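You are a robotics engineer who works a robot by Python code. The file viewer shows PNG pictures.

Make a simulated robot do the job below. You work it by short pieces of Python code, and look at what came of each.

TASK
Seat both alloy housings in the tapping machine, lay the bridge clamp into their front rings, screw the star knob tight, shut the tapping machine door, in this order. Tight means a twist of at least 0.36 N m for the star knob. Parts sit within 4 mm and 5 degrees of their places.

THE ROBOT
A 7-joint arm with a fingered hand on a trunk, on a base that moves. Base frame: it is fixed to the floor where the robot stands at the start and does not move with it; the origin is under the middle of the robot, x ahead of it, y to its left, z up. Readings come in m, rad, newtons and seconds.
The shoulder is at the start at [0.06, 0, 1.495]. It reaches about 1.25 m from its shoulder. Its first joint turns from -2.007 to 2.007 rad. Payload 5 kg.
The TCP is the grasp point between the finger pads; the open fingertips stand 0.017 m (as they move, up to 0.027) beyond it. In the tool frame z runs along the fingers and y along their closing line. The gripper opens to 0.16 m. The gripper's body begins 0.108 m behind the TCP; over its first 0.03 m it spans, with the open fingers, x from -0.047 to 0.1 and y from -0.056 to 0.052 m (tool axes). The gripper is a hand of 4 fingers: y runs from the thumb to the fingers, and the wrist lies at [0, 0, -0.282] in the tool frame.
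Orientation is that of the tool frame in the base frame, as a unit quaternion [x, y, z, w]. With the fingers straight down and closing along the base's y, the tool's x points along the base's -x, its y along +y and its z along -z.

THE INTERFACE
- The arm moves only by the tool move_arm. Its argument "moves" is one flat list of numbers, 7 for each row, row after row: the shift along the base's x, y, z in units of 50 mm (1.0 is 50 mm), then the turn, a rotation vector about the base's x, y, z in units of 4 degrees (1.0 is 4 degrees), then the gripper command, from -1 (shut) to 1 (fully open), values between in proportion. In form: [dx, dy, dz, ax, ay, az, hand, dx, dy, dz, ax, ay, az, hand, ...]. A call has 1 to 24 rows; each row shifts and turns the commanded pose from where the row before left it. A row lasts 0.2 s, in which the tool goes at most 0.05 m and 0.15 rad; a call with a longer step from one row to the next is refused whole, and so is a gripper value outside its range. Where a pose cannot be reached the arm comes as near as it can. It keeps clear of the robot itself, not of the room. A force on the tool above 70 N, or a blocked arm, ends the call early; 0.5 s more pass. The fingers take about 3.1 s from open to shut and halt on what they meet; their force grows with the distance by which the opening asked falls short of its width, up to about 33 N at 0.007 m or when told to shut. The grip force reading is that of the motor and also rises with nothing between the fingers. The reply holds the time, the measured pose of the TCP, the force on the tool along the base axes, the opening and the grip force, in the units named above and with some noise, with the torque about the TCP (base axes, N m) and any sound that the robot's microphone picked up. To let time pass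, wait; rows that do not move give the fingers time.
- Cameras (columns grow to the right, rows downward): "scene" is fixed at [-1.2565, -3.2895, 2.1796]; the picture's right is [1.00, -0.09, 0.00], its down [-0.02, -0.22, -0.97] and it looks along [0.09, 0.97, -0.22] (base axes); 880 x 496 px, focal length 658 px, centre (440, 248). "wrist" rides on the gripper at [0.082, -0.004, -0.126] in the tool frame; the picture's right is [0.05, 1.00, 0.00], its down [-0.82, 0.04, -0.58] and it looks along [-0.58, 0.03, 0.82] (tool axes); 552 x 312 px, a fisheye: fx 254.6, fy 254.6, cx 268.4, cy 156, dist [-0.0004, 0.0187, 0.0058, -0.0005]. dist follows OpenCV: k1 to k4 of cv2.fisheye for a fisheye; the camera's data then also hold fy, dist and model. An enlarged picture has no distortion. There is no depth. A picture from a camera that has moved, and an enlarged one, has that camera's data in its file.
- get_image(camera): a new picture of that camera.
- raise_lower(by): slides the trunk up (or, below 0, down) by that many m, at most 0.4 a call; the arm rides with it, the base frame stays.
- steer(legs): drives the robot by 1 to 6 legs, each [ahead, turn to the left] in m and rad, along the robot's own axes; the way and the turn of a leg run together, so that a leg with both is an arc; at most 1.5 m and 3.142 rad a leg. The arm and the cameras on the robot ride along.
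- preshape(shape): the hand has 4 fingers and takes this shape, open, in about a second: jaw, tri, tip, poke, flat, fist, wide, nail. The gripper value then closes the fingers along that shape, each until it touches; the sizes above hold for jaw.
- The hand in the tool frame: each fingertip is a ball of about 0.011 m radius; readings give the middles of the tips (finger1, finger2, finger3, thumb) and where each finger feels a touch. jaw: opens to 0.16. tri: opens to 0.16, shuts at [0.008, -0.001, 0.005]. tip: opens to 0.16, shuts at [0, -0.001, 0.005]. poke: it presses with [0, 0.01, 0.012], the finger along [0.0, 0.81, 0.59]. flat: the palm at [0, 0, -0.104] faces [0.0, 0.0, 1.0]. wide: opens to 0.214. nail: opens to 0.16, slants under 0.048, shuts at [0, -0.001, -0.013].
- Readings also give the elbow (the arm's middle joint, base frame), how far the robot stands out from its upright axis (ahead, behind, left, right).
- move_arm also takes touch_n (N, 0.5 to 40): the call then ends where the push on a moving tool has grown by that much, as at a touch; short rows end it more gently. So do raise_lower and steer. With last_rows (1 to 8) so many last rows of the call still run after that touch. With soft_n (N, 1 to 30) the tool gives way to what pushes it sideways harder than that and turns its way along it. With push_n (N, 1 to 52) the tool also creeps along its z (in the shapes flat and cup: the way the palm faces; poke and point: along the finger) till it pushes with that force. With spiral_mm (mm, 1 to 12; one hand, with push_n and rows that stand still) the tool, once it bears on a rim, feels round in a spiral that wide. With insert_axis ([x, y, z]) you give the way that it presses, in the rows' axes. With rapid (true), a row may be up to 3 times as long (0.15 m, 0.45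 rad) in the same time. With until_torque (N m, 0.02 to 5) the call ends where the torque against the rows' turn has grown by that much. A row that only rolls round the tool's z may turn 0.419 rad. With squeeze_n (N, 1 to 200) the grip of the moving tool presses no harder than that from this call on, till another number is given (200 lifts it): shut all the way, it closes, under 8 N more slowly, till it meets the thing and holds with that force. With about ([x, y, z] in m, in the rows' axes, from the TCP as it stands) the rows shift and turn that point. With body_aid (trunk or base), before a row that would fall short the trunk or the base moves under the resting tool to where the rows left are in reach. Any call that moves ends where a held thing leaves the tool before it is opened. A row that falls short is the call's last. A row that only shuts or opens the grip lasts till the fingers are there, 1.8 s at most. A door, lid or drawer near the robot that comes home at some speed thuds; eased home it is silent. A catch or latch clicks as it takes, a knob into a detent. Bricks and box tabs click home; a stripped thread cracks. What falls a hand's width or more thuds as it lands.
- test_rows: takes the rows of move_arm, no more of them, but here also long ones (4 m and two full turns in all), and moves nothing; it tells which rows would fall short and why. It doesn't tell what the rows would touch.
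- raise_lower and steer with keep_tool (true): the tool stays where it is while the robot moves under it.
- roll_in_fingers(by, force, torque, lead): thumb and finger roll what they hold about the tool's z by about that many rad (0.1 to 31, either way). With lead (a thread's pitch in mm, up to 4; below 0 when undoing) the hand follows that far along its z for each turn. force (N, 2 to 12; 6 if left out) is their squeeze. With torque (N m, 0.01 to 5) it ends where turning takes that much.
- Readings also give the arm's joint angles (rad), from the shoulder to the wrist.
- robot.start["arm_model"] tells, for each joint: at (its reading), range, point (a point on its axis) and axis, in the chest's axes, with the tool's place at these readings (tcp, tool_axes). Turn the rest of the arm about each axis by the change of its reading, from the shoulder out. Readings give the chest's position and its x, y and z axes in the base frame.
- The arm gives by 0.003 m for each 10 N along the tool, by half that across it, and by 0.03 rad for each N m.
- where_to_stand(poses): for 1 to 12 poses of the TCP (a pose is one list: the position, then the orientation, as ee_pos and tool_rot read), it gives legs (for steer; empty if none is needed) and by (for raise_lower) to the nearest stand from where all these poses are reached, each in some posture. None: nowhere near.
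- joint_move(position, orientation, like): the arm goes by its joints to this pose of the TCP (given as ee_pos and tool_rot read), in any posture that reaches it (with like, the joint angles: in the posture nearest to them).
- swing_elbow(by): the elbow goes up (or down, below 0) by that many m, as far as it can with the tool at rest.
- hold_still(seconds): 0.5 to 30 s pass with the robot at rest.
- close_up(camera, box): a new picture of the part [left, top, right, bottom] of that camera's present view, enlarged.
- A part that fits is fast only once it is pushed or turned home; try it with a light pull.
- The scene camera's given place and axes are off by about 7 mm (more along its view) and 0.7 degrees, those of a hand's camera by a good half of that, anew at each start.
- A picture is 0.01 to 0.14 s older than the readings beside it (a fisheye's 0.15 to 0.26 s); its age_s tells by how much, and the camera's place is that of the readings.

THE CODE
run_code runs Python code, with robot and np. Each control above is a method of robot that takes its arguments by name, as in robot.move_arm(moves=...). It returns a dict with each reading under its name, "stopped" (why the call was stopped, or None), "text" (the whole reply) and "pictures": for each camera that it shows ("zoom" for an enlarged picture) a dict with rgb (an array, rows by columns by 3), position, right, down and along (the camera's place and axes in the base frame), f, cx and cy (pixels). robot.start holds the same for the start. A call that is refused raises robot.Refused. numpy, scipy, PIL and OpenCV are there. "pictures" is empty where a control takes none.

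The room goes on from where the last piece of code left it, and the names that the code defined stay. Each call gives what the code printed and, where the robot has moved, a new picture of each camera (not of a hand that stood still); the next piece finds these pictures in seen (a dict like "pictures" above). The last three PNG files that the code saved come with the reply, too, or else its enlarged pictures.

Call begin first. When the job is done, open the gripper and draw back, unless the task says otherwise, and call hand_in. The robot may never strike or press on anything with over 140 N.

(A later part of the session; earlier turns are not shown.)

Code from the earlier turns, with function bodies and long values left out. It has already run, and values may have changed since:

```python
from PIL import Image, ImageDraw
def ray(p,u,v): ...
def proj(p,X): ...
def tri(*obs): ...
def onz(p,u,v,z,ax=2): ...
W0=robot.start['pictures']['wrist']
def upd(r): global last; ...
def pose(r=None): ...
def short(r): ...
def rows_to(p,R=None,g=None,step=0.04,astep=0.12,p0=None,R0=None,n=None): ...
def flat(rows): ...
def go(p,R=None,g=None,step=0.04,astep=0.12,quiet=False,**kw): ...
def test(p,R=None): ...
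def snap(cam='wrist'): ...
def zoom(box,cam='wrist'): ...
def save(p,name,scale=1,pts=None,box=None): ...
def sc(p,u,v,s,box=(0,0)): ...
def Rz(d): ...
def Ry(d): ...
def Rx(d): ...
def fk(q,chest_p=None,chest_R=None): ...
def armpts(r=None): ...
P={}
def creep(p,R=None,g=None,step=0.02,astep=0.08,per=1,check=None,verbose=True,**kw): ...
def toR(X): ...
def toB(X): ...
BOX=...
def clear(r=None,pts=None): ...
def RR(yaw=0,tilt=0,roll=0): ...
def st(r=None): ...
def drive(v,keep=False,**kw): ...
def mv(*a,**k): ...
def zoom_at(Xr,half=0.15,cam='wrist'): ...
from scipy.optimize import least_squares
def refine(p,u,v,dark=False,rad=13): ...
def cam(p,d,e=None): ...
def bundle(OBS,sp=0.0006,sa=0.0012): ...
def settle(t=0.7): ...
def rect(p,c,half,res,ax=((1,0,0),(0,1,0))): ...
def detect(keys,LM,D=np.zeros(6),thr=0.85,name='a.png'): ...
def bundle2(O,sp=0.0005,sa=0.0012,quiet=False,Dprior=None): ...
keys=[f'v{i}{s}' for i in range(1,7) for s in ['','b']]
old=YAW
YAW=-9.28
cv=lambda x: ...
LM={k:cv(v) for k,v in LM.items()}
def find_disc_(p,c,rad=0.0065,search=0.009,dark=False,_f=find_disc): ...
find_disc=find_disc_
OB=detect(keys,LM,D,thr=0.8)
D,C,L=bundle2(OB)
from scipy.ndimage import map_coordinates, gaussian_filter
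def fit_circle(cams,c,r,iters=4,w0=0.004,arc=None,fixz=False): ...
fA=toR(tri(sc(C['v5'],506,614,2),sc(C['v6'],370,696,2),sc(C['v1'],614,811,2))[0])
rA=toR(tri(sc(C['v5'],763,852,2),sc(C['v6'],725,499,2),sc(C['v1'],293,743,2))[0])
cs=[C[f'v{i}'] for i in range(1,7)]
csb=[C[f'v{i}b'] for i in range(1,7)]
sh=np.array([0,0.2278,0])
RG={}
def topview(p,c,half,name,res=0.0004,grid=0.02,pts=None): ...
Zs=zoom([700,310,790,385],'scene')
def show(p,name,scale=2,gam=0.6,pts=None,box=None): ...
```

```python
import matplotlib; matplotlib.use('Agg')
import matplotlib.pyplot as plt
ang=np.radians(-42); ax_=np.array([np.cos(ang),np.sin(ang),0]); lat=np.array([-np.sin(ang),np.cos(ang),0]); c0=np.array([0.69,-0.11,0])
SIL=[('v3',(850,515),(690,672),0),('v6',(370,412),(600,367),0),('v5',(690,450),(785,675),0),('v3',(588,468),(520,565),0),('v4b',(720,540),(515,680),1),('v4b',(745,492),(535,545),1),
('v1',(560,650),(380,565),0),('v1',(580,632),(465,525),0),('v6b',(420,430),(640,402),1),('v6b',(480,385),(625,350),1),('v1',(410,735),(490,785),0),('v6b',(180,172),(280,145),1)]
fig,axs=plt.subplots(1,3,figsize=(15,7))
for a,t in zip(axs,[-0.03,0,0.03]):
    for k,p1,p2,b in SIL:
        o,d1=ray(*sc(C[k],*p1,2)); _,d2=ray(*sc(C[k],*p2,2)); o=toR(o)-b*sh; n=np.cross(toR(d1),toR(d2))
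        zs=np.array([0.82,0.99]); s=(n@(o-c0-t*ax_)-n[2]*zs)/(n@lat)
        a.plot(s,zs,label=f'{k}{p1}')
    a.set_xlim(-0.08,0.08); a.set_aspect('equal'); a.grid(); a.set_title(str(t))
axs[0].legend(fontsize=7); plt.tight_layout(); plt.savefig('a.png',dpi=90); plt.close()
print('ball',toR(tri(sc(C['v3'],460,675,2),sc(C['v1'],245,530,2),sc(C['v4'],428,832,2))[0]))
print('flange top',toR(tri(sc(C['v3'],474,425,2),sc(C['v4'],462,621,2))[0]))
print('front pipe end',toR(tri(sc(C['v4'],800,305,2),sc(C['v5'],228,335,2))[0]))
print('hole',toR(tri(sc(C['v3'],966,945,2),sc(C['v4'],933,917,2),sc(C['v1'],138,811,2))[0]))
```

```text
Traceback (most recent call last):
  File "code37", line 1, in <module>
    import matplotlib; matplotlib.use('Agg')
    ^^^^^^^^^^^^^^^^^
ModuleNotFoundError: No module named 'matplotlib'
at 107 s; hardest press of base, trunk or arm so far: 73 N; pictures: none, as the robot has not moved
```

```python
ang=np.radians(-42); ax_=np.array([np.cos(ang),np.sin(ang),0]); lat=np.array([-np.sin(ang),np.cos(ang),0]); c0=np.array([0.69,-0.11,0])
SIL=[('v3',(850,515),(690,672),0),('v6',(370,412),(600,367),0),('v5',(690,450),(785,675),0),('v3',(588,468),(520,565),0),('v4b',(720,540),(515,680),1),('v4b',(745,492),(535,545),1),
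('v1',(560,650),(380,565),0),('v1',(580,632),(465,525),0),('v6b',(420,430),(640,402),1),('v6b',(480,385),(625,350),1),('v1',(410,735),(490,785),0),('v6b',(180,172),(280,145),1)]
im=Image.new('RGB',(1500,560),'white')
cols=['red','green','blue','orange','purple','brown','cyan','magenta','gray','olive','black','navy']
for i,t in enumerate([-0.03,0,0.03]):
    tile=Image.new('RGB',(490,560),'white'); d=ImageDraw.Draw(tile)
    f=lambda s,z:(245+s*3000,550-(z-0.81)*3000)
    for s in np.arange(-0.08,0.081,0.02): d.line([f(s,0.81),f(s,0.99)],fill=(220,220,220)); d.text(f(s,0.99),f'{s:.2f}',fill='black')
    for z in np.arange(0.82,0.99,0.02): d.line([f(-.08,z),f(.08,z)],fill=(220,220,220)); d.text(f(-.08,z),f'{z:.2f}',fill='black')
    for j,(k,p1,p2,b) in enumerate(SIL):
        o,d1=ray(*sc(C[k],*p1,2)); _,d2=ray(*sc(C[k],*p2,2)); o=toR(o)-b*sh; n=np.cross(toR(d1),toR(d2))
        zs=np.array([0.81,0.99]); s=(n@(o-c0-t*ax_)-n[2]*zs)/(n@lat)
        d.line([f(s[0],zs[0]),f(s[1],zs[1])],fill=cols[j],width=1); d.text((420,380+12*j),k+str(p1[0]),fill=cols[j])
    im.paste(tile,(500*i,0))
im.save('a.png')
print('ball',toR(tri(sc(C['v3'],460,675,2),sc(C['v1'],245,530,2),sc(C['v4'],428,832,2))[0]))
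print('flange top',toR(tri(sc(C['v3'],474,425,2),sc(C['v4'],462,621,2))[0]))
print('front pipe end',toR(tri(sc(C['v4'],800,305,2),sc(C['v5'],228,335,2))[0]))
print('hole',toR(tri(sc(C['v3'],966,945,2),sc(C['v4'],933,917,2),sc(C['v1'],138,811,2))[0]))
```

```text
ball [ 0.7488 -0.1913  0.919 ]
flange top [ 0.6726 -0.1779  0.8938]
front pipe end [ 0.5446 -0.0618  0.9078]
hole [0.9008 0.008  0.816 ]
at 107 s; hardest press of base, trunk or arm so far: 73 N; pictures: a.png
```

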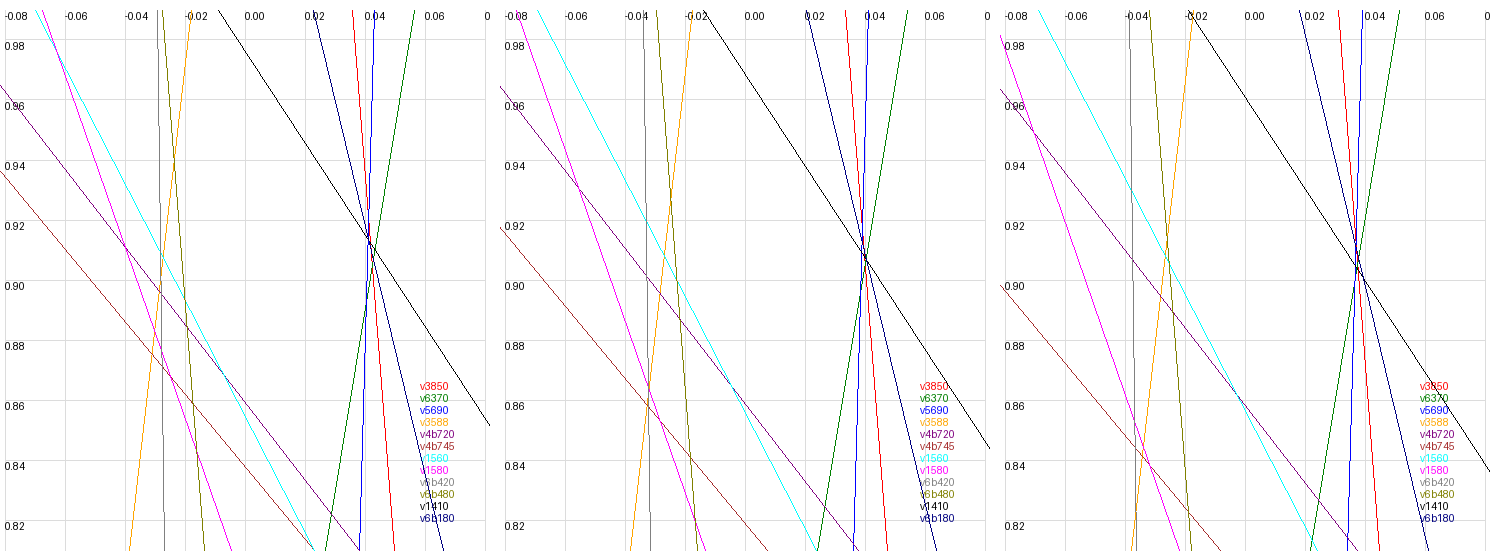

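```python
for n,uv in [('wall foot front',(1045,0)),('wall foot',(985,150))]:
    print(n,toR(onz(*sc(C['v4b'],*uv,2),0.79)))
print(toR(onz(*sc(C['v4b'],742,878,2),0.79)), toR(onz(*sc(C['v6b'],210,680,2),0.79)), toR(onz(*sc(C['v6b'],192,790,2),0.79)))
r=mv([0.55,-0.06,1.15],RR(-42))
if r: r=mv([0.30,0.02,1.12],RR(-42))
if r: r=mv([0.12,0.15,1.12],RR(-42))
```

```text
wall foot front [0.4947 0.2211 0.79  ]
wall foot [0.5461 0.2187 0.79  ]
[0.9273 0.2258 0.79  ] [0.4508 0.2242 0.79  ] [0.3847 0.2249 0.79  ]
t=114.1 room=[ 0.5495 -0.0593  1.1507] ypr=[-42.3   0.2   0.1] F=[-0.2 -0.  -0.2] M=[ 0.01 -0.02  0.02] open=0.1599 gf=0.0 q=[0.834, 0.501, -0.264, 1.651, 0.154, 1.011, -0.412] elb=[ 0.174 -0.236  1.639] base=[-0.037 -0.472],90.0 sh=1.2215 clr=(0.165, 'wrist', 'wallR') stop=None
t=117.5 room=[0.3022 0.0205 1.1187] ypr=[-41.9  -0.1  -0.2] F=[0.4 0.1 0. ] M=[0.02 0.01 0.  ] open=0.1599 gf=0.0 q=[0.475, 0.304, -0.215, 2.037, 0.084, 0.812, -0.005] elb=[ 0.06  -0.25   1.686] base=[-0.037 -0.472],90.0 sh=1.2215 clr=(0.085, 'wrist', 'wallR') stop=None
t=120.6 room=[0.118  0.1491 1.1197] ypr=[-42.1  -0.    0.3] F=[-0.   0.1 -0.8] M=[0.01 0.03 0.02] open=0.1599 gf=0.0 q=[0.161, 0.351, -0.127, 1.955, 0.058, 0.838, 0.414] elb=[ 0.    -0.207  1.675] base=[-0.037 -0.472],90.0 sh=1.2215 clr=(0.13, 'wrist', 'wallR') stop=None
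at 121 s; hardest press of base, trunk or arm so far: 73 N; pictures: scene, wrist
```

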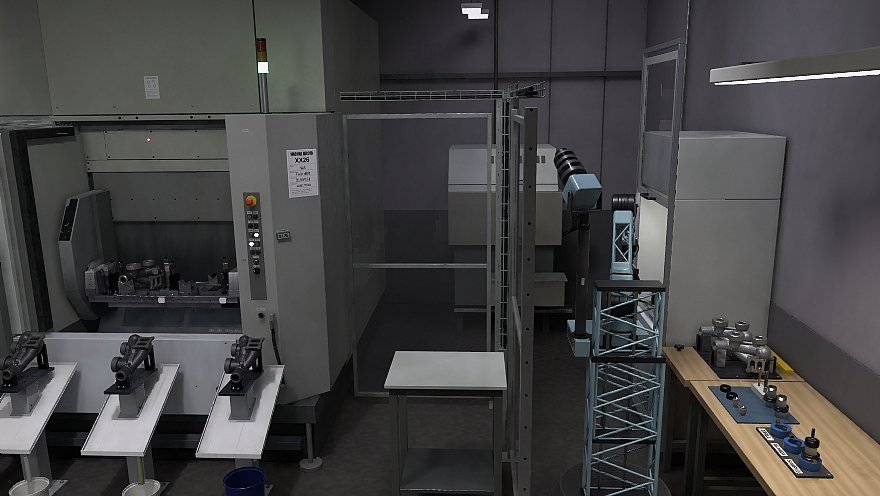

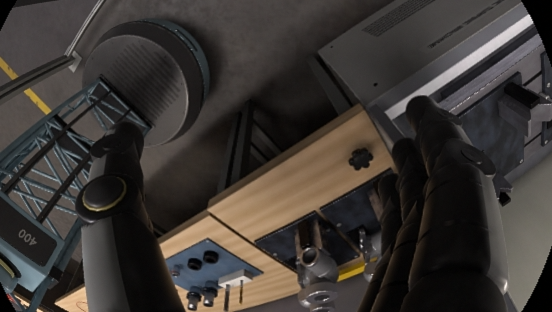

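```python
BOX['wallR']=([0.385,0.22,0],[1.1,0.262,2.4]); BOX['railR']=([0.325,0.20,0.7],[0.39,0.262,2.4])
r=upd(robot.raise_lower(by=-0.23,keep_tool=True)); st(r)
r=drive(-0.02)
r=mv([0.33,0.56,1.12],RR(-42))
if r: r=drive(0.12,keep=True)
```

```text
t=124.6 room=[0.118  0.1479 1.1208] ypr=[-42.1   0.1   0.2] F=[ 0.  -0.8 -1.1] M=[-0.01  0.01 -0.05] open=0.1599 gf=0.0 q=[0.14, 0.169, -0.148, 1.667, 0.026, 1.304, 0.44] elb=[-0.012 -0.29   1.483] base=[-0.037 -0.472],90.0 sh=0.9957 clr=(0.137, 'wrist', 'railR') stop=None
t=127.3 room=[0.1128 0.5969 1.1195] ypr=[-41.6   0.1   0.2] F=[ 0.4 -0.1 -0.6] M=[0.04 0.03 0.01] open=0.1599 gf=0.1 q=[0.14, 0.171, -0.148, 1.667, 0.026, 1.302, 0.44] elb=[-0.017  0.159  1.482] base=[-0.04  -0.029],90.3 sh=0.9964 clr=(0.155, 'wrist', 'door') stop=None
t=130.5 room=[0.3289 0.5621 1.1216] ypr=[-41.9   0.1  -0.2] F=[ 0.5 -0.3  0.8] M=[-0.01  0.01  0.01] open=0.1599 gf=0.1 q=[0.405, 0.298, -0.274, 1.503, 0.084, 1.353, 0.051] elb=[0.045 0.199 1.459] base=[-0.04  -0.029],90.3 sh=0.9964 clr=(0.061, 'fore', 'door') stop=None
t=134.1 room=[0.3296 0.5616 1.1211] ypr=[-41.9   0.1  -0. ] F=[ 0.2 -0.2 -0.2] M=[-0.    0.03  0.03] open=0.1599 gf=0.1 q=[0.466, 0.065, -0.332, 1.796, 0.023, 1.285, -0.066] elb=[0.006 0.243 1.49 ] base=[-0.039  0.125],90.2 sh=0.9961 clr=(0.056, 'fore', 'door') stop=None
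at 134 s; hardest press of base, trunk or arm so far: 73 N; pictures: scene, wrist
```

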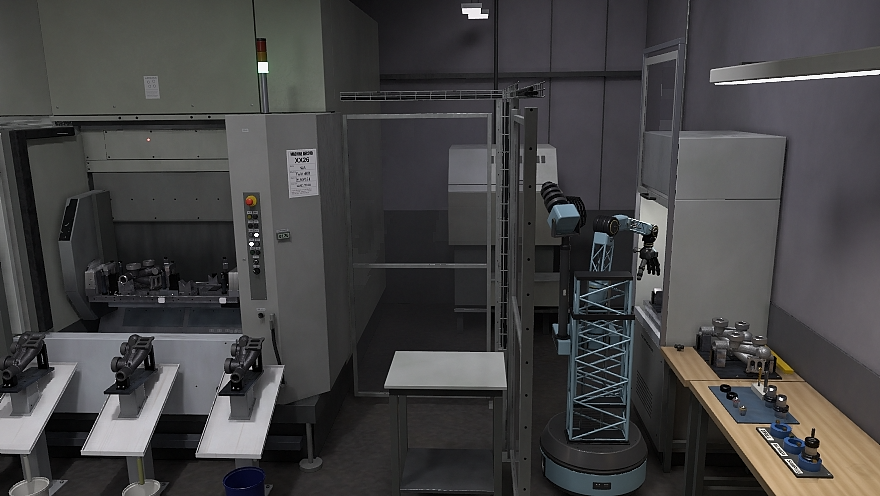

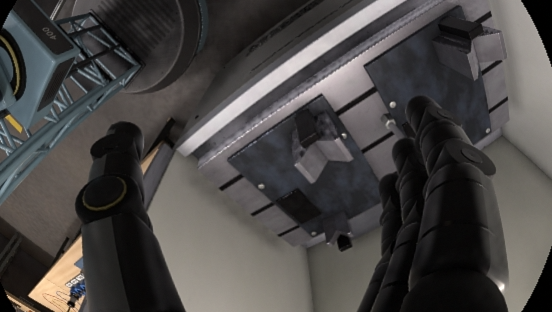

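```python
settle(); P['w1']=zoom_at([0.62,0.47,0.86],0.17)
r=mv([0.46,0.52,1.12],RR(-42))
if r:
    r=drive(0.24,keep=True); settle(); P['w2']=zoom_at([0.62,0.47,0.86],0.17)
    r=mv([0.58,0.49,1.12],RR(-42))
if r:
    r=drive(0.36,keep=True); settle(); P['w3']=zoom_at([0.62,0.47,0.86],0.19)
show(P['w3'],'a.png',gam=0.8)
```

```text
t=136.7 room=[0.4617 0.5214 1.1208] ypr=[-41.9   0.2  -0.1] F=[0.2 0.5 0.6] M=[0.02 0.   0.  ] open=0.1599 gf=0.1 q=[0.471, 0.251, -0.63, 1.611, 0.152, 1.333, -0.387] elb=[0.054 0.315 1.472] base=[-0.039  0.125],90.2 sh=0.9963 clr=(0.033, 'fore', 'door') stop=None
t=138.2 room=[0.4615 0.5218 1.1207] ypr=[-41.9   0.1  -0.2] F=[ 0.1 -0.2 -1. ] M=[ 0.02 -0.01  0.02] open=0.1599 gf=0.1 q=[0.487, 0.213, -0.642, 1.655, 0.133, 1.319, -0.415] elb=[0.048 0.33  1.477] base=[-0.037  0.158],90.4 sh=0.9955 clr=(0.032, 'fore', 'door') stop=None
   > cut short: leg 1
CLEARANCE (0.027, 'elbow', 'door')
t=140.0 room=[0.5308 0.5019 1.1195] ypr=[-41.9   0.2  -0.1] F=[0.4 0.7 0. ] M=[ 0.01 -0.06 -0.01] open=0.1599 gf=0.0 q=[0.522, 0.367, -0.792, 1.513, 0.265, 1.375, -0.597] elb=[0.088 0.379 1.45 ] base=[-0.037  0.158],90.4 sh=0.9956 clr=(0.027, 'elbow', 'door') stop=None
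Traceback (most recent call last):
  File "code41", line 8, in <module>
    show(P['w3'],'a.png',gam=0.8)
         ~^^^^^^
KeyError: 'w3'
at 140 s; hardest press of base, trunk or arm so far: 73 N; pictures: scene, wrist, 208_zoom.png, 215_zoom.png
```

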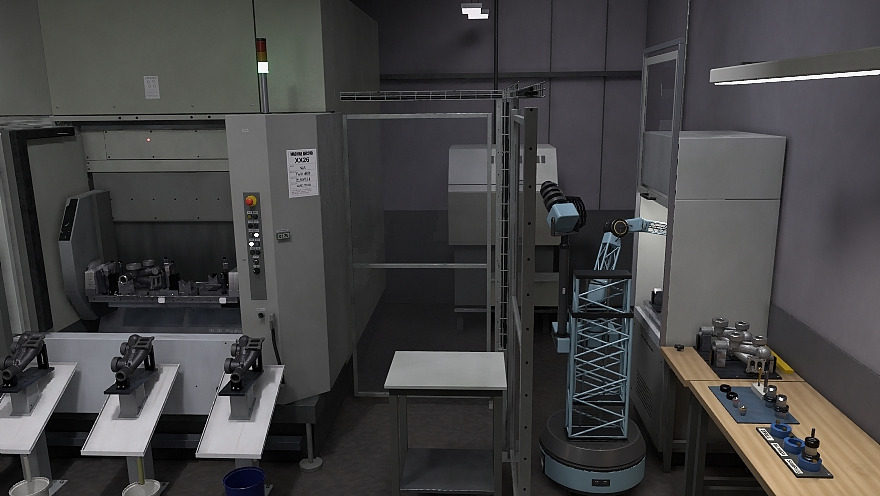

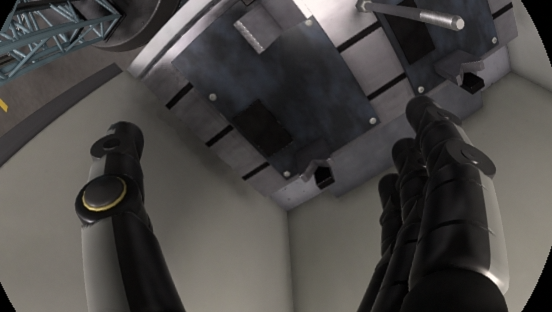

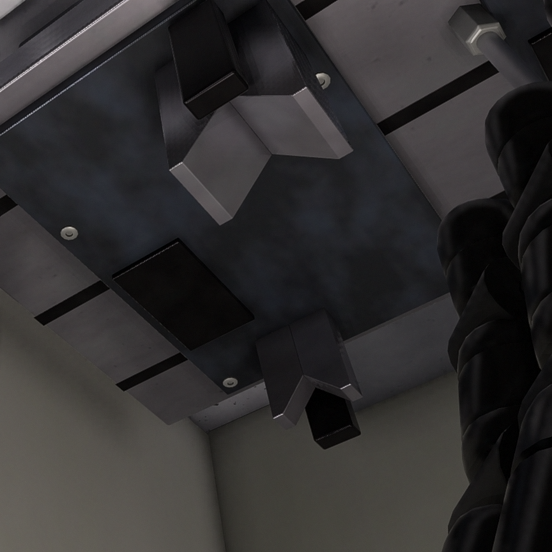

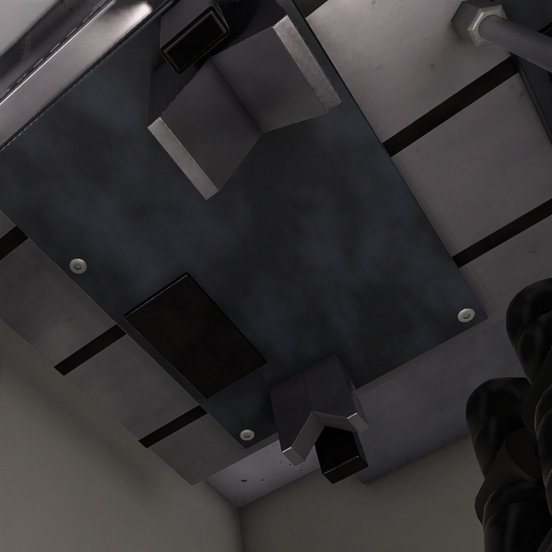

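```python
def onR(p,u,v,val,ax):
    o,d=ray(p,u,v); o=toR(o); d=toR(d); return o+d*(val-o[ax])/d[ax]
print(toR([0.4345,0.4757,1.6145]),toR([0.4624,0.6511,1.6154]),toR([0.3942,0.4871,1.6058]))
W0c=cam(W0,D)
for uv in [(400,328),(520,347),(660,372),(850,410)]: print(onR(*sc(W0c,*uv,2.5),0.352,0))
settle(); P['w3']=zoom_at([0.64,0.47,0.86],0.17)
Zs=zoom([590,170,700,290],'scene')
print(toR(armpts()[0]))
```

```text
[0.3521 0.5395 1.6145] [0.3514 0.7171 1.6154] [0.3105 0.5443 1.6058]
[0.352  0.3503 1.5959]
[0.352  0.432  1.5933]
[0.352  0.5245 1.593 ]
[0.352  0.6588 1.5966]
[[-0.0393  0.2149  0.8956]
 [-0.0393  0.2149  0.9956]
 [-0.0129  0.2614  1.1355]
 [ 0.0891  0.3795  1.4511]
 [ 0.2347  0.4275  1.4625]
 [ 0.5325  0.502   1.3997]
 [ 0.5323  0.5019  1.3297]
 [ 0.5317  0.5018  1.118 ]]
at 141 s; hardest press of base, trunk or arm so far: 73 N; pictures: scene, wrist, 221_zoom.png, 222_zoom.png
```

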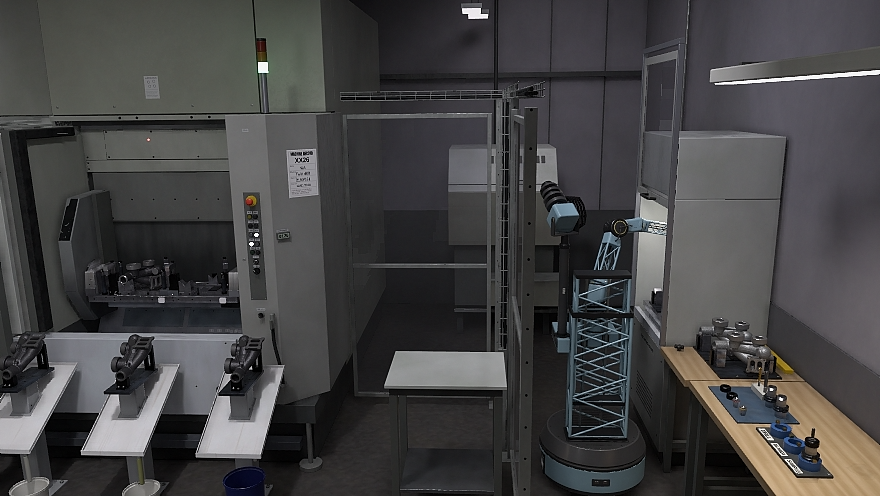

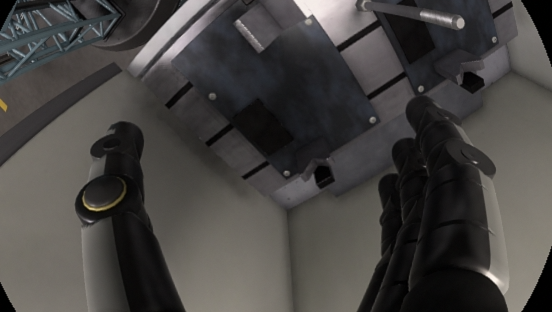

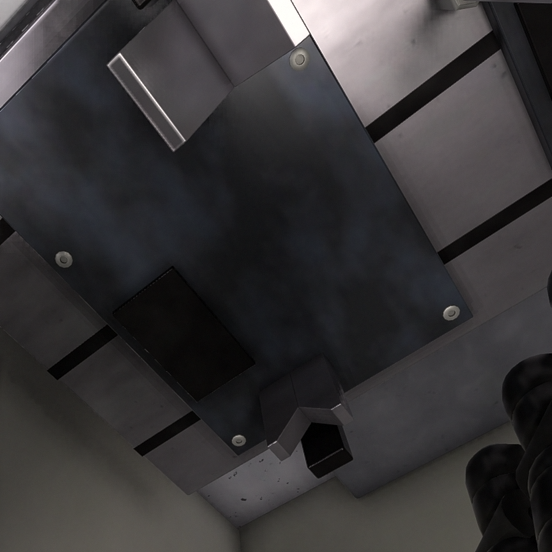

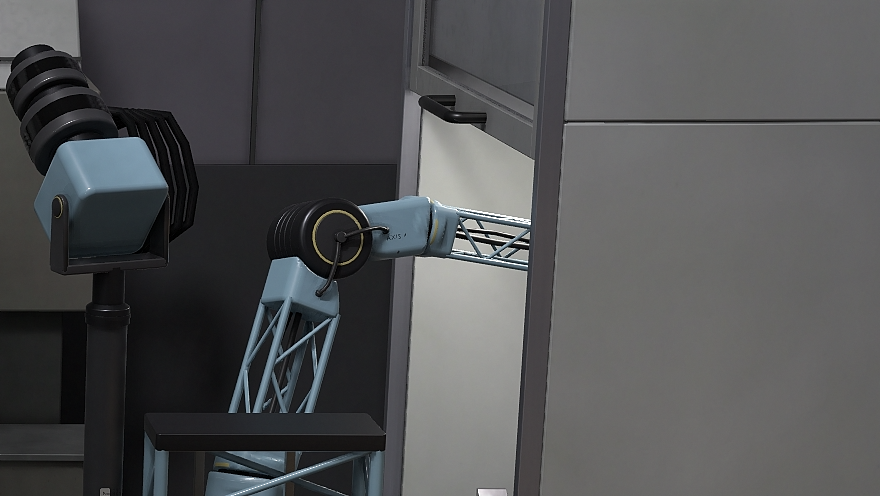

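```python
BOX['door']=([0.29,0.2,1.585],[0.41,1.05,2.5])
r=mv([0.62,0.49,1.15],RR(-42))
if r:
    settle(); P['w4']=zoom_at([0.66,0.47,0.86],0.17)
    test(toB([0.62,0.49,0.94]))
    r=mv([0.50,0.52,1.15],RR(0))
if r:
    settle(); P['w5']=zoom_at([0.62,0.47,0.86],0.17); P['w5b']=zoom_at([0.60,0.70,0.92],0.15)
    r=drive(0.44)
    settle(); P['w6']=zoom_at([0.62,0.78,0.86],0.17); P['w6b']=zoom_at([0.60,0.62,0.92],0.15)
    show(P['w6'],'a.png',gam=0.8)
```

```text
t=144.2 room=[0.6218 0.4914 1.1497] ypr=[-41.8   0.1  -0.2] F=[-0.4  0.   0.3] M=[-0.02 -0.    0.04] open=0.1599 gf=0.1 q=[0.513, 0.745, -1.309, 1.211, 0.717, 1.669, -0.916] elb=[0.165 0.498 1.356] base=[-0.037  0.158],90.4 sh=0.996 clr=(0.103, 'fore', 'door') stop=None
every row is in reach
fingertips at the last pose, as now bent (base frame): [[0.743, 0.463, 0.934], [0.762, 0.44, 0.934], [0.78, 0.416, 0.934], [0.62, 0.326, 0.936]]
t=147.9 room=[0.5012 0.5188 1.1496] ypr=[-0.1 -0.3  0.3] F=[-0.3 -0.1 -0.3] M=[0.01 0.03 0.02] open=0.1599 gf=0.0 q=[0.175, 0.482, -1.283, 1.522, 0.466, 1.475, -1.459] elb=[0.041 0.447 1.432] base=[-0.037  0.158],90.4 sh=0.9954 clr=(0.066, 'fore', 'door') stop=None
t=150.6 room=[0.4991 0.7993 1.1504] ypr=[-0.1 -0.3  0.3] F=[-0.1 -0.1  1. ] M=[ 0.03 -0.02 -0.05] open=0.1599 gf=0.1 q=[0.176, 0.482, -1.281, 1.52, 0.466, 1.478, -1.459] elb=[0.042 0.728 1.428] base=[-0.041  0.431],90.1 sh=0.9957 clr=(0.065, 'fore', 'door') stop=None
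at 151 s; hardest press of base, trunk or arm so far: 73 N; pictures: scene, wrist, a.png
```

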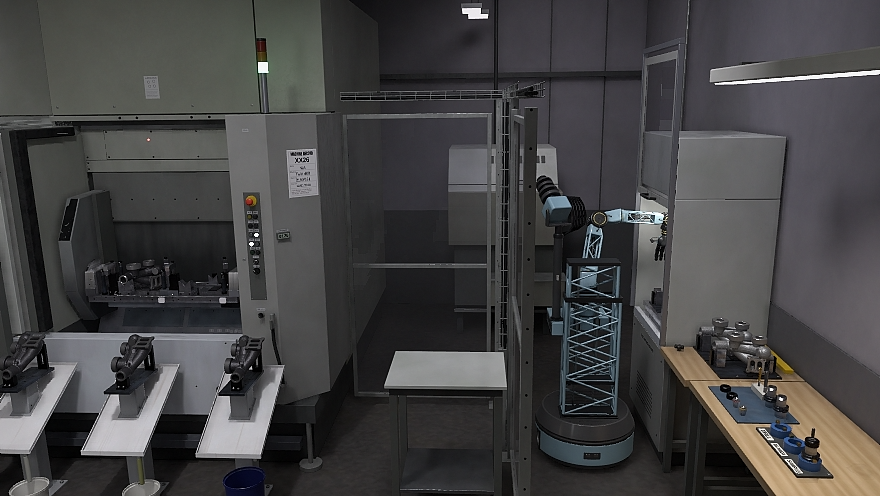

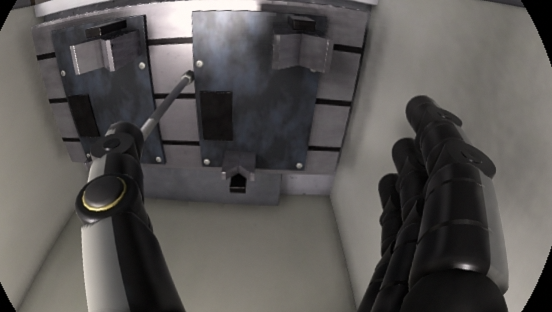

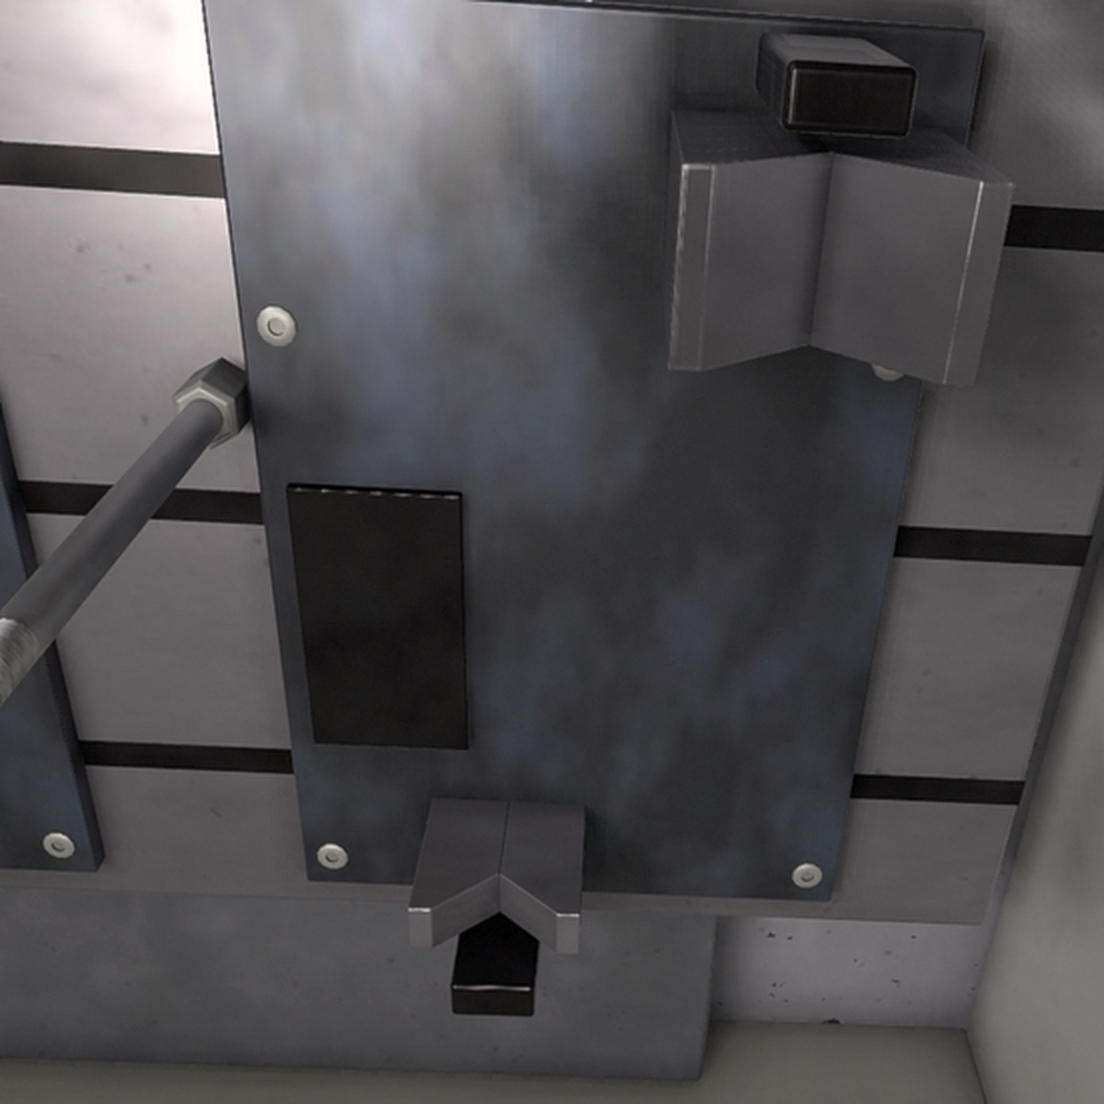

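```python
r=upd(robot.swing_elbow(by=0.035)); st(r)
r=mv([0.55,0.79,1.14],RR(-42))
if r:
    settle(); P['w7']=zoom_at([0.64,0.78,0.86],0.17); P['w7b']=zoom_at([0.60,0.62,0.92],0.15)
    r=mv([0.50,0.76,1.10],RR(0,25))
if r:
    settle(); P['w8']=zoom_at([0.66,0.78,0.86],0.17); P['w8b']=zoom_at([0.62,0.58,0.92],0.17)
    show(P['w8b'],'a.png',gam=0.8)
```

```text
t=153.0 room=[0.499  0.7997 1.1501] ypr=[-0.1 -0.3  0.3] F=[ 0.9  0.  -0.9] M=[-0.02 -0.01  0.02] open=0.1599 gf=0.1 q=[0.456, 0.302, -0.785, 1.52, 0.216, 1.401, -1.244] elb=[0.062 0.644 1.46 ] base=[-0.041  0.43 ],90.1 sh=0.9958 clr=(0.046, 'fore', 'door') stop=None
t=155.9 room=[0.55   0.7891 1.141 ] ypr=[-42.3  -0.1   0.2] F=[-0.6 -0.1  0. ] M=[ 0.02  0.02 -0.03] open=0.1599 gf=0.1 q=[0.476, 0.443, -0.929, 1.417, 0.353, 1.452, -0.654] elb=[0.097 0.695 1.435] base=[-0.041  0.43 ],90.1 sh=0.9955 clr=(0.055, 'elbow', 'door') stop=None
t=159.7 room=[0.4998 0.7614 1.0982] ypr=[  0.3 -24.8  -0.3] F=[0.3 0.2 0. ] M=[-0.01 -0.01 -0.03] open=0.1599 gf=0.1 q=[0.126, 0.047, -0.918, 1.941, -0.255, 0.813, -0.89] elb=[-0.003  0.54   1.492] base=[-0.041  0.43 ],90.1 sh=0.9955 clr=(0.098, 'fore', 'door') stop=None
at 160 s; hardest press of base, trunk or arm so far: 73 N; pictures: scene, wrist, a.png
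```

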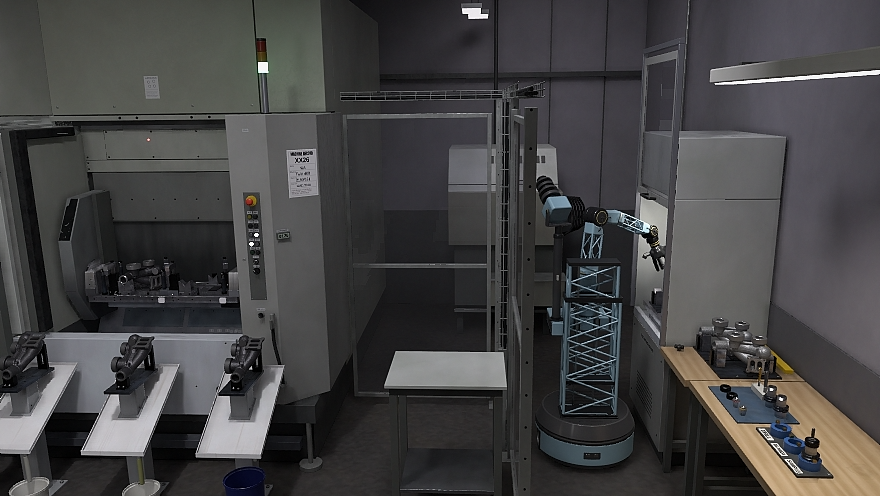

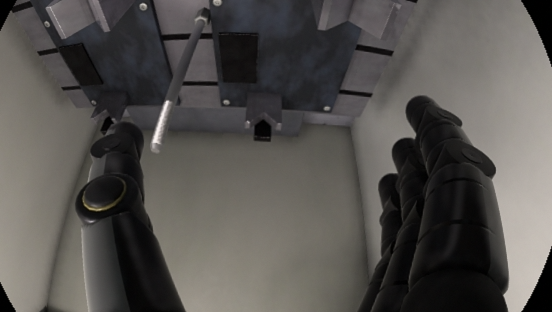

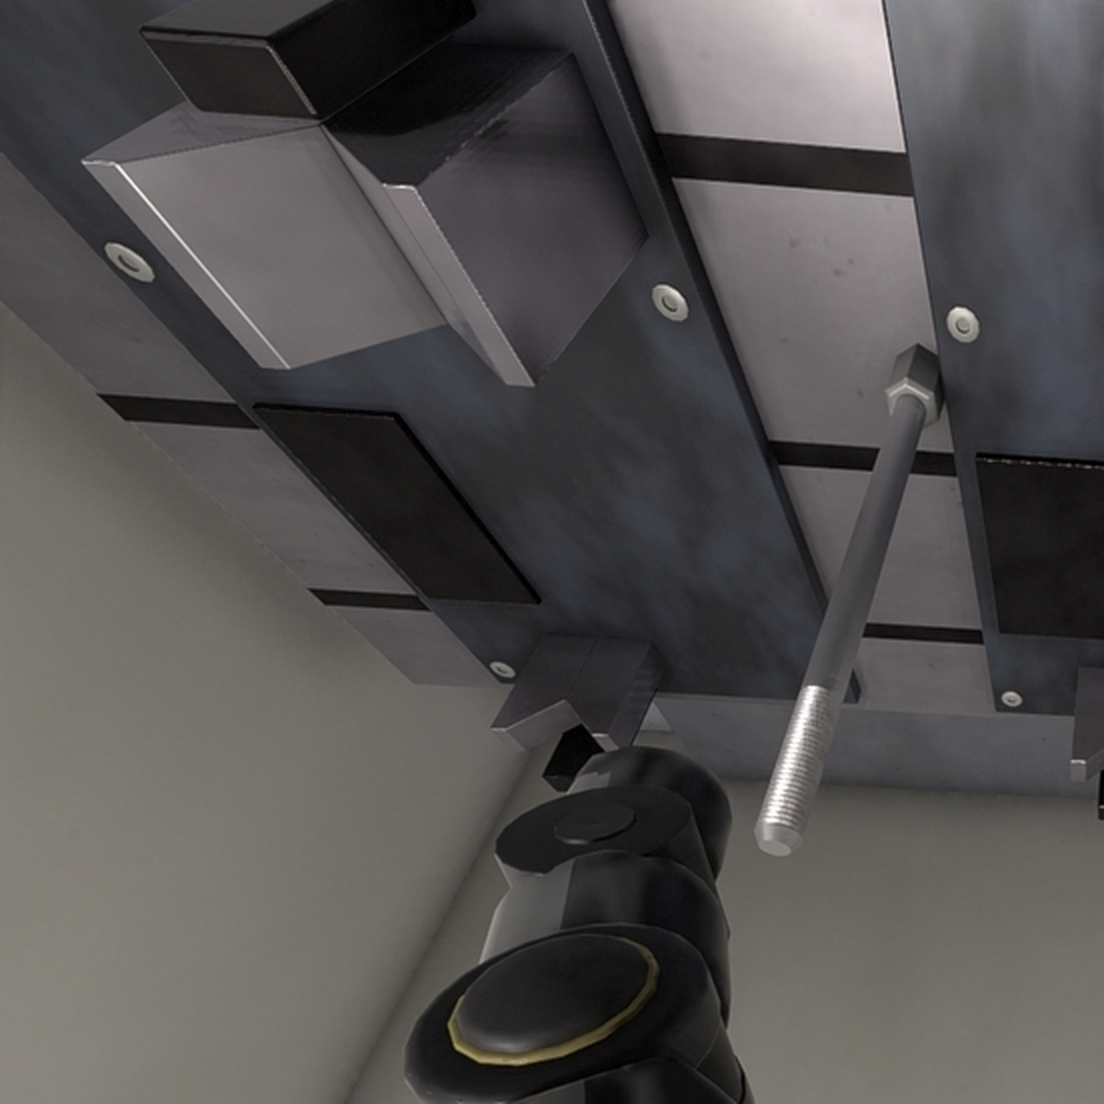

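```python
m1=toR(tri(sc(cam(P['w1'],D),69,233,1),sc(cam(P['w3'],D),64,259,1),sc(cam(P['w8b'],D),130,262,2))[0])
n1=toR(tri(sc(cam(P['w6'],D),277,326,2),sc(cam(P['w8b'],D),963,324,2))[0]); n1=onR(*sc(cam(P['w6'],D),277,326,2),m1[2],2)
print(m1,n1)
off=[np.zeros(3),np.array([0.2043,0,0]),np.array([0.2043,0.1918,0]),np.array([0,0.1918,0])]
LMm={f'M{i+1}':m1+o for i,o in enumerate(off)}; LMm.update({f'N{i+1}':n1+o for i,o in enumerate(off)})
wk=[k for k in P if k[0]=='w']
OM=detect(wk,LMm,D,thr=0.8)
D,C,L=bundle2({**OB,**OM})
```

```text
[0.5288 0.3863 0.8606] [0.5314 0.6863 0.8606]
mount [-0.0037 -0.002   0.0049  0.002   0.0094 -0.0024] sd [0.0008 0.0013 0.0015 0.002  0.0015 0.0016] rms px 0.10366741197680135 cost 16.20474815664817 n 73
A1 [ 0.6154 -0.218   0.7939] [0.0005 0.0005 0.0025]
A2 [ 0.82   -0.2182  0.7947] [0.0007 0.0007 0.0025]
A3 [ 0.82   -0.0259  0.7956] [0.0008 0.0005 0.0027]
B1 [0.6152 0.0104 0.7954] [0.0005 0.0006 0.0024]
B2 [0.82   0.0101 0.7956] [0.0008 0.0006 0.0027]
M1 [0.5296 0.3859 0.8548] [0.0006 0.0008 0.0019]
M2 [0.7337 0.386  0.856 ] [0.0009 0.001  0.0021]
M3 [0.7345 0.5775 0.8552] [0.0008 0.0007 0.0019]
M4 [0.5302 0.5771 0.8536] [0.0006 0.0009 0.0021]
N1 [0.5299 0.6855 0.8552] [0.0006 0.0005 0.0018]
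N2 [0.7346 0.6853 0.8554] [0.0009 0.0006 0.002 ]
N3 [0.7348 0.877  0.856 ] [0.0015 0.0007 0.0024]
E rms [0.0002 0.0002 0.0003 0.0005 0.0007 0.0004]
at 160 s; hardest press of base, trunk or arm so far: 73 N; pictures: a.png
```

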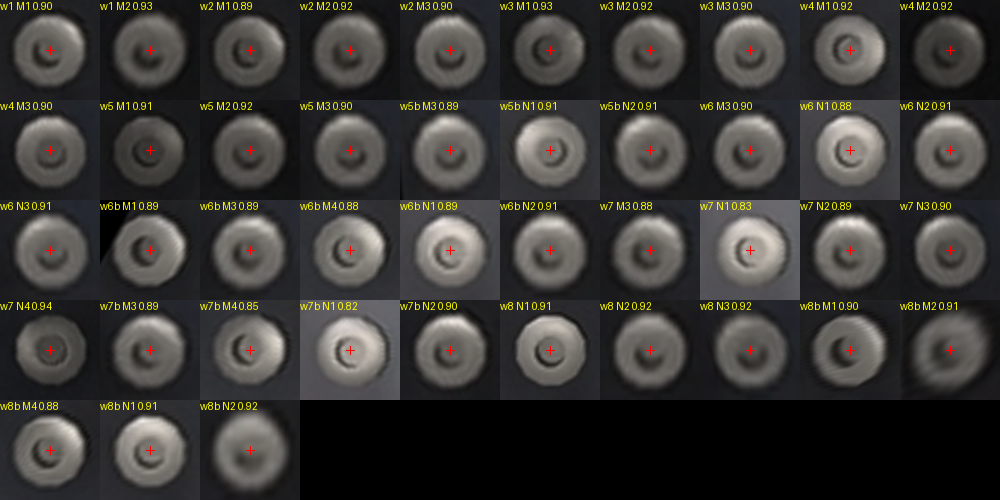

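```python
cs=[C[f'v{i}'] for i in range(1,7)]; csb=[C[f'v{i}b'] for i in range(1,7)]
dz=np.array([0,0,-0.006])
for n,c,r0,cc in [('Af',fA,0.0425,cs),('Af_in',fA,0.0205,cs),('Ar',rA,0.0365,cs),('Ar_in',rA,0.0205,cs),('Bf',fA+sh,0.0425,csb),('Bf_in',fA+sh,0.0205,csb),('Br',rA+sh,0.0365,csb),('Br_in',rA+sh,0.0205,csb)]:
    RG[n]=fit_circle(cc,c+dz,r0,w0=0.003); print(n,RG[n])
AM_=np.mean([L['M1']-L['A1'],L['M2']-L['A2'],L['M3']-L['A3']],0); BN_=np.mean([L['N1']-L['B1'],L['N2']-L['B2']],0); print(AM_,BN_)
# features on N in w6 and on M in w8b / w2
MN=np.array([0.0003,0.2996,0])
def triS(*obs):
    A=np.zeros((3,3)); b=np.zeros(3); rs=[]
    for (p,u,v),s in obs:
        o,d=ray(p,u,v); o=toR(o)-s; d=toR(d); M=np.eye(3)-np.outer(d,d); A+=M; b+=M@o; rs.append((o,M))
    X=np.linalg.solve(A,b); return X,[round(float(np.linalg.norm(M@(X-o))),4) for o,M in rs]
F={}
for n,a,b,c in [('Vf front-right',(683,164),(82,162),(148,127)),('Vf rear-right',(668,368),(260,366),(207,199)),('Vf front-left',(1014,184),(416,186),(289,15)),('Vf rear-left',(976,386),(536,386),(342,108)),('Vf groove rear',(810,345),(446,324),(262,131)),('post f r',(787,62),(141,30),(161,50))]:
    F[n],e=triS((sc(C['w6'],*a,2),MN),(sc(C['w8b'],*b,2),0),(sc(C['w2'],*c,1),0)); print(n,F[n],e)
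for n,a,c in [('Vr front-right',(410,908),(282,452)),('Vr front-left',(580,913),(361,414)),('rpost front-right',(451,985),(324,475)),('rpost rear-left',(534,1016),(368,466)),('pad',(288,487),(125,315)),('pad2',(467,748),(267,362))]:
    F[n],e=triS((sc(C['w6'],*a,2),MN),(sc(C['w2'],*c,1),0)); print(n,F[n],e)
pts=np.array(list(F.values()))-AM_
show(C['v4'],'a.png',pts=pts); show(C['v6'],'b.png',pts=pts); show(C['w5b'],'c.png',gam=0.8)
```

```text
Af (array([ 0.6402, -0.0896,  0.9776,  0.042 ]), 449, 0.00018021966394947408)
Af_in (array([ 0.6402, -0.0896,  0.9776,  0.0209]), 456, 0.0001585106892477775)
Ar (array([ 0.7404, -0.1419,  0.9774,  0.0361]), 406, 0.0002441785151743106)
Ar_in (array([ 0.7397, -0.1421,  0.9769,  0.0203]), 415, 0.00027350295588000895)
Bf (array([0.6402, 0.1391, 0.9758, 0.043 ]), 255, 0.00023509746645125618)
Bf_in (array([0.6404, 0.1384, 0.9764, 0.0201]), 312, 0.00020556047270286516)
Br (array([0.7398, 0.0863, 0.9771, 0.0367]), 317, 0.00023809273514296958)
Br_in (array([0.7403, 0.0864, 0.9765, 0.0202]), 377, 0.0002745636061631182)
[-0.0859  0.6038  0.0606] [-0.0853  0.6752  0.0598]
Vf front-right [0.4644 0.5046 0.949 ] [0.0004, 0.0003, 0.0001]
Vf rear-right [0.5093 0.5044 0.9491] [0.0005, 0.0004, 0.0005]
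Vf front-left [0.4645 0.58   0.9487] [0.0003, 0.0007, 0.0004]
Vf rear-left [0.5104 0.5795 0.949 ] [0.0012, 0.0011, 0.0019]
Vf groove rear [0.5089 0.5422 0.9206] [0.0008, 0.0001, 0.0008]
post f r [0.4448 0.5276 0.9335] [0.0003, 0.0002, 0.0003]
Vr front-right [0.7032 0.4281 0.9245] [0.0001, 0.0001]
Vr front-left [0.7067 0.4874 0.9219] [0.0015, 0.0015]
rpost front-right [0.7307 0.4427 0.9339] [0.0007, 0.0007]
rpost rear-left [0.742  0.4715 0.9351] [0.0004, 0.0004]
pad [0.5822 0.3837 0.8527] [0.0003, 0.0003]
pad2 [0.6807 0.4412 0.8557] [0.0, 0.0]
at 160 s; hardest press of base, trunk or arm so far: 73 N; pictures: a.png, b.png, c.png
```

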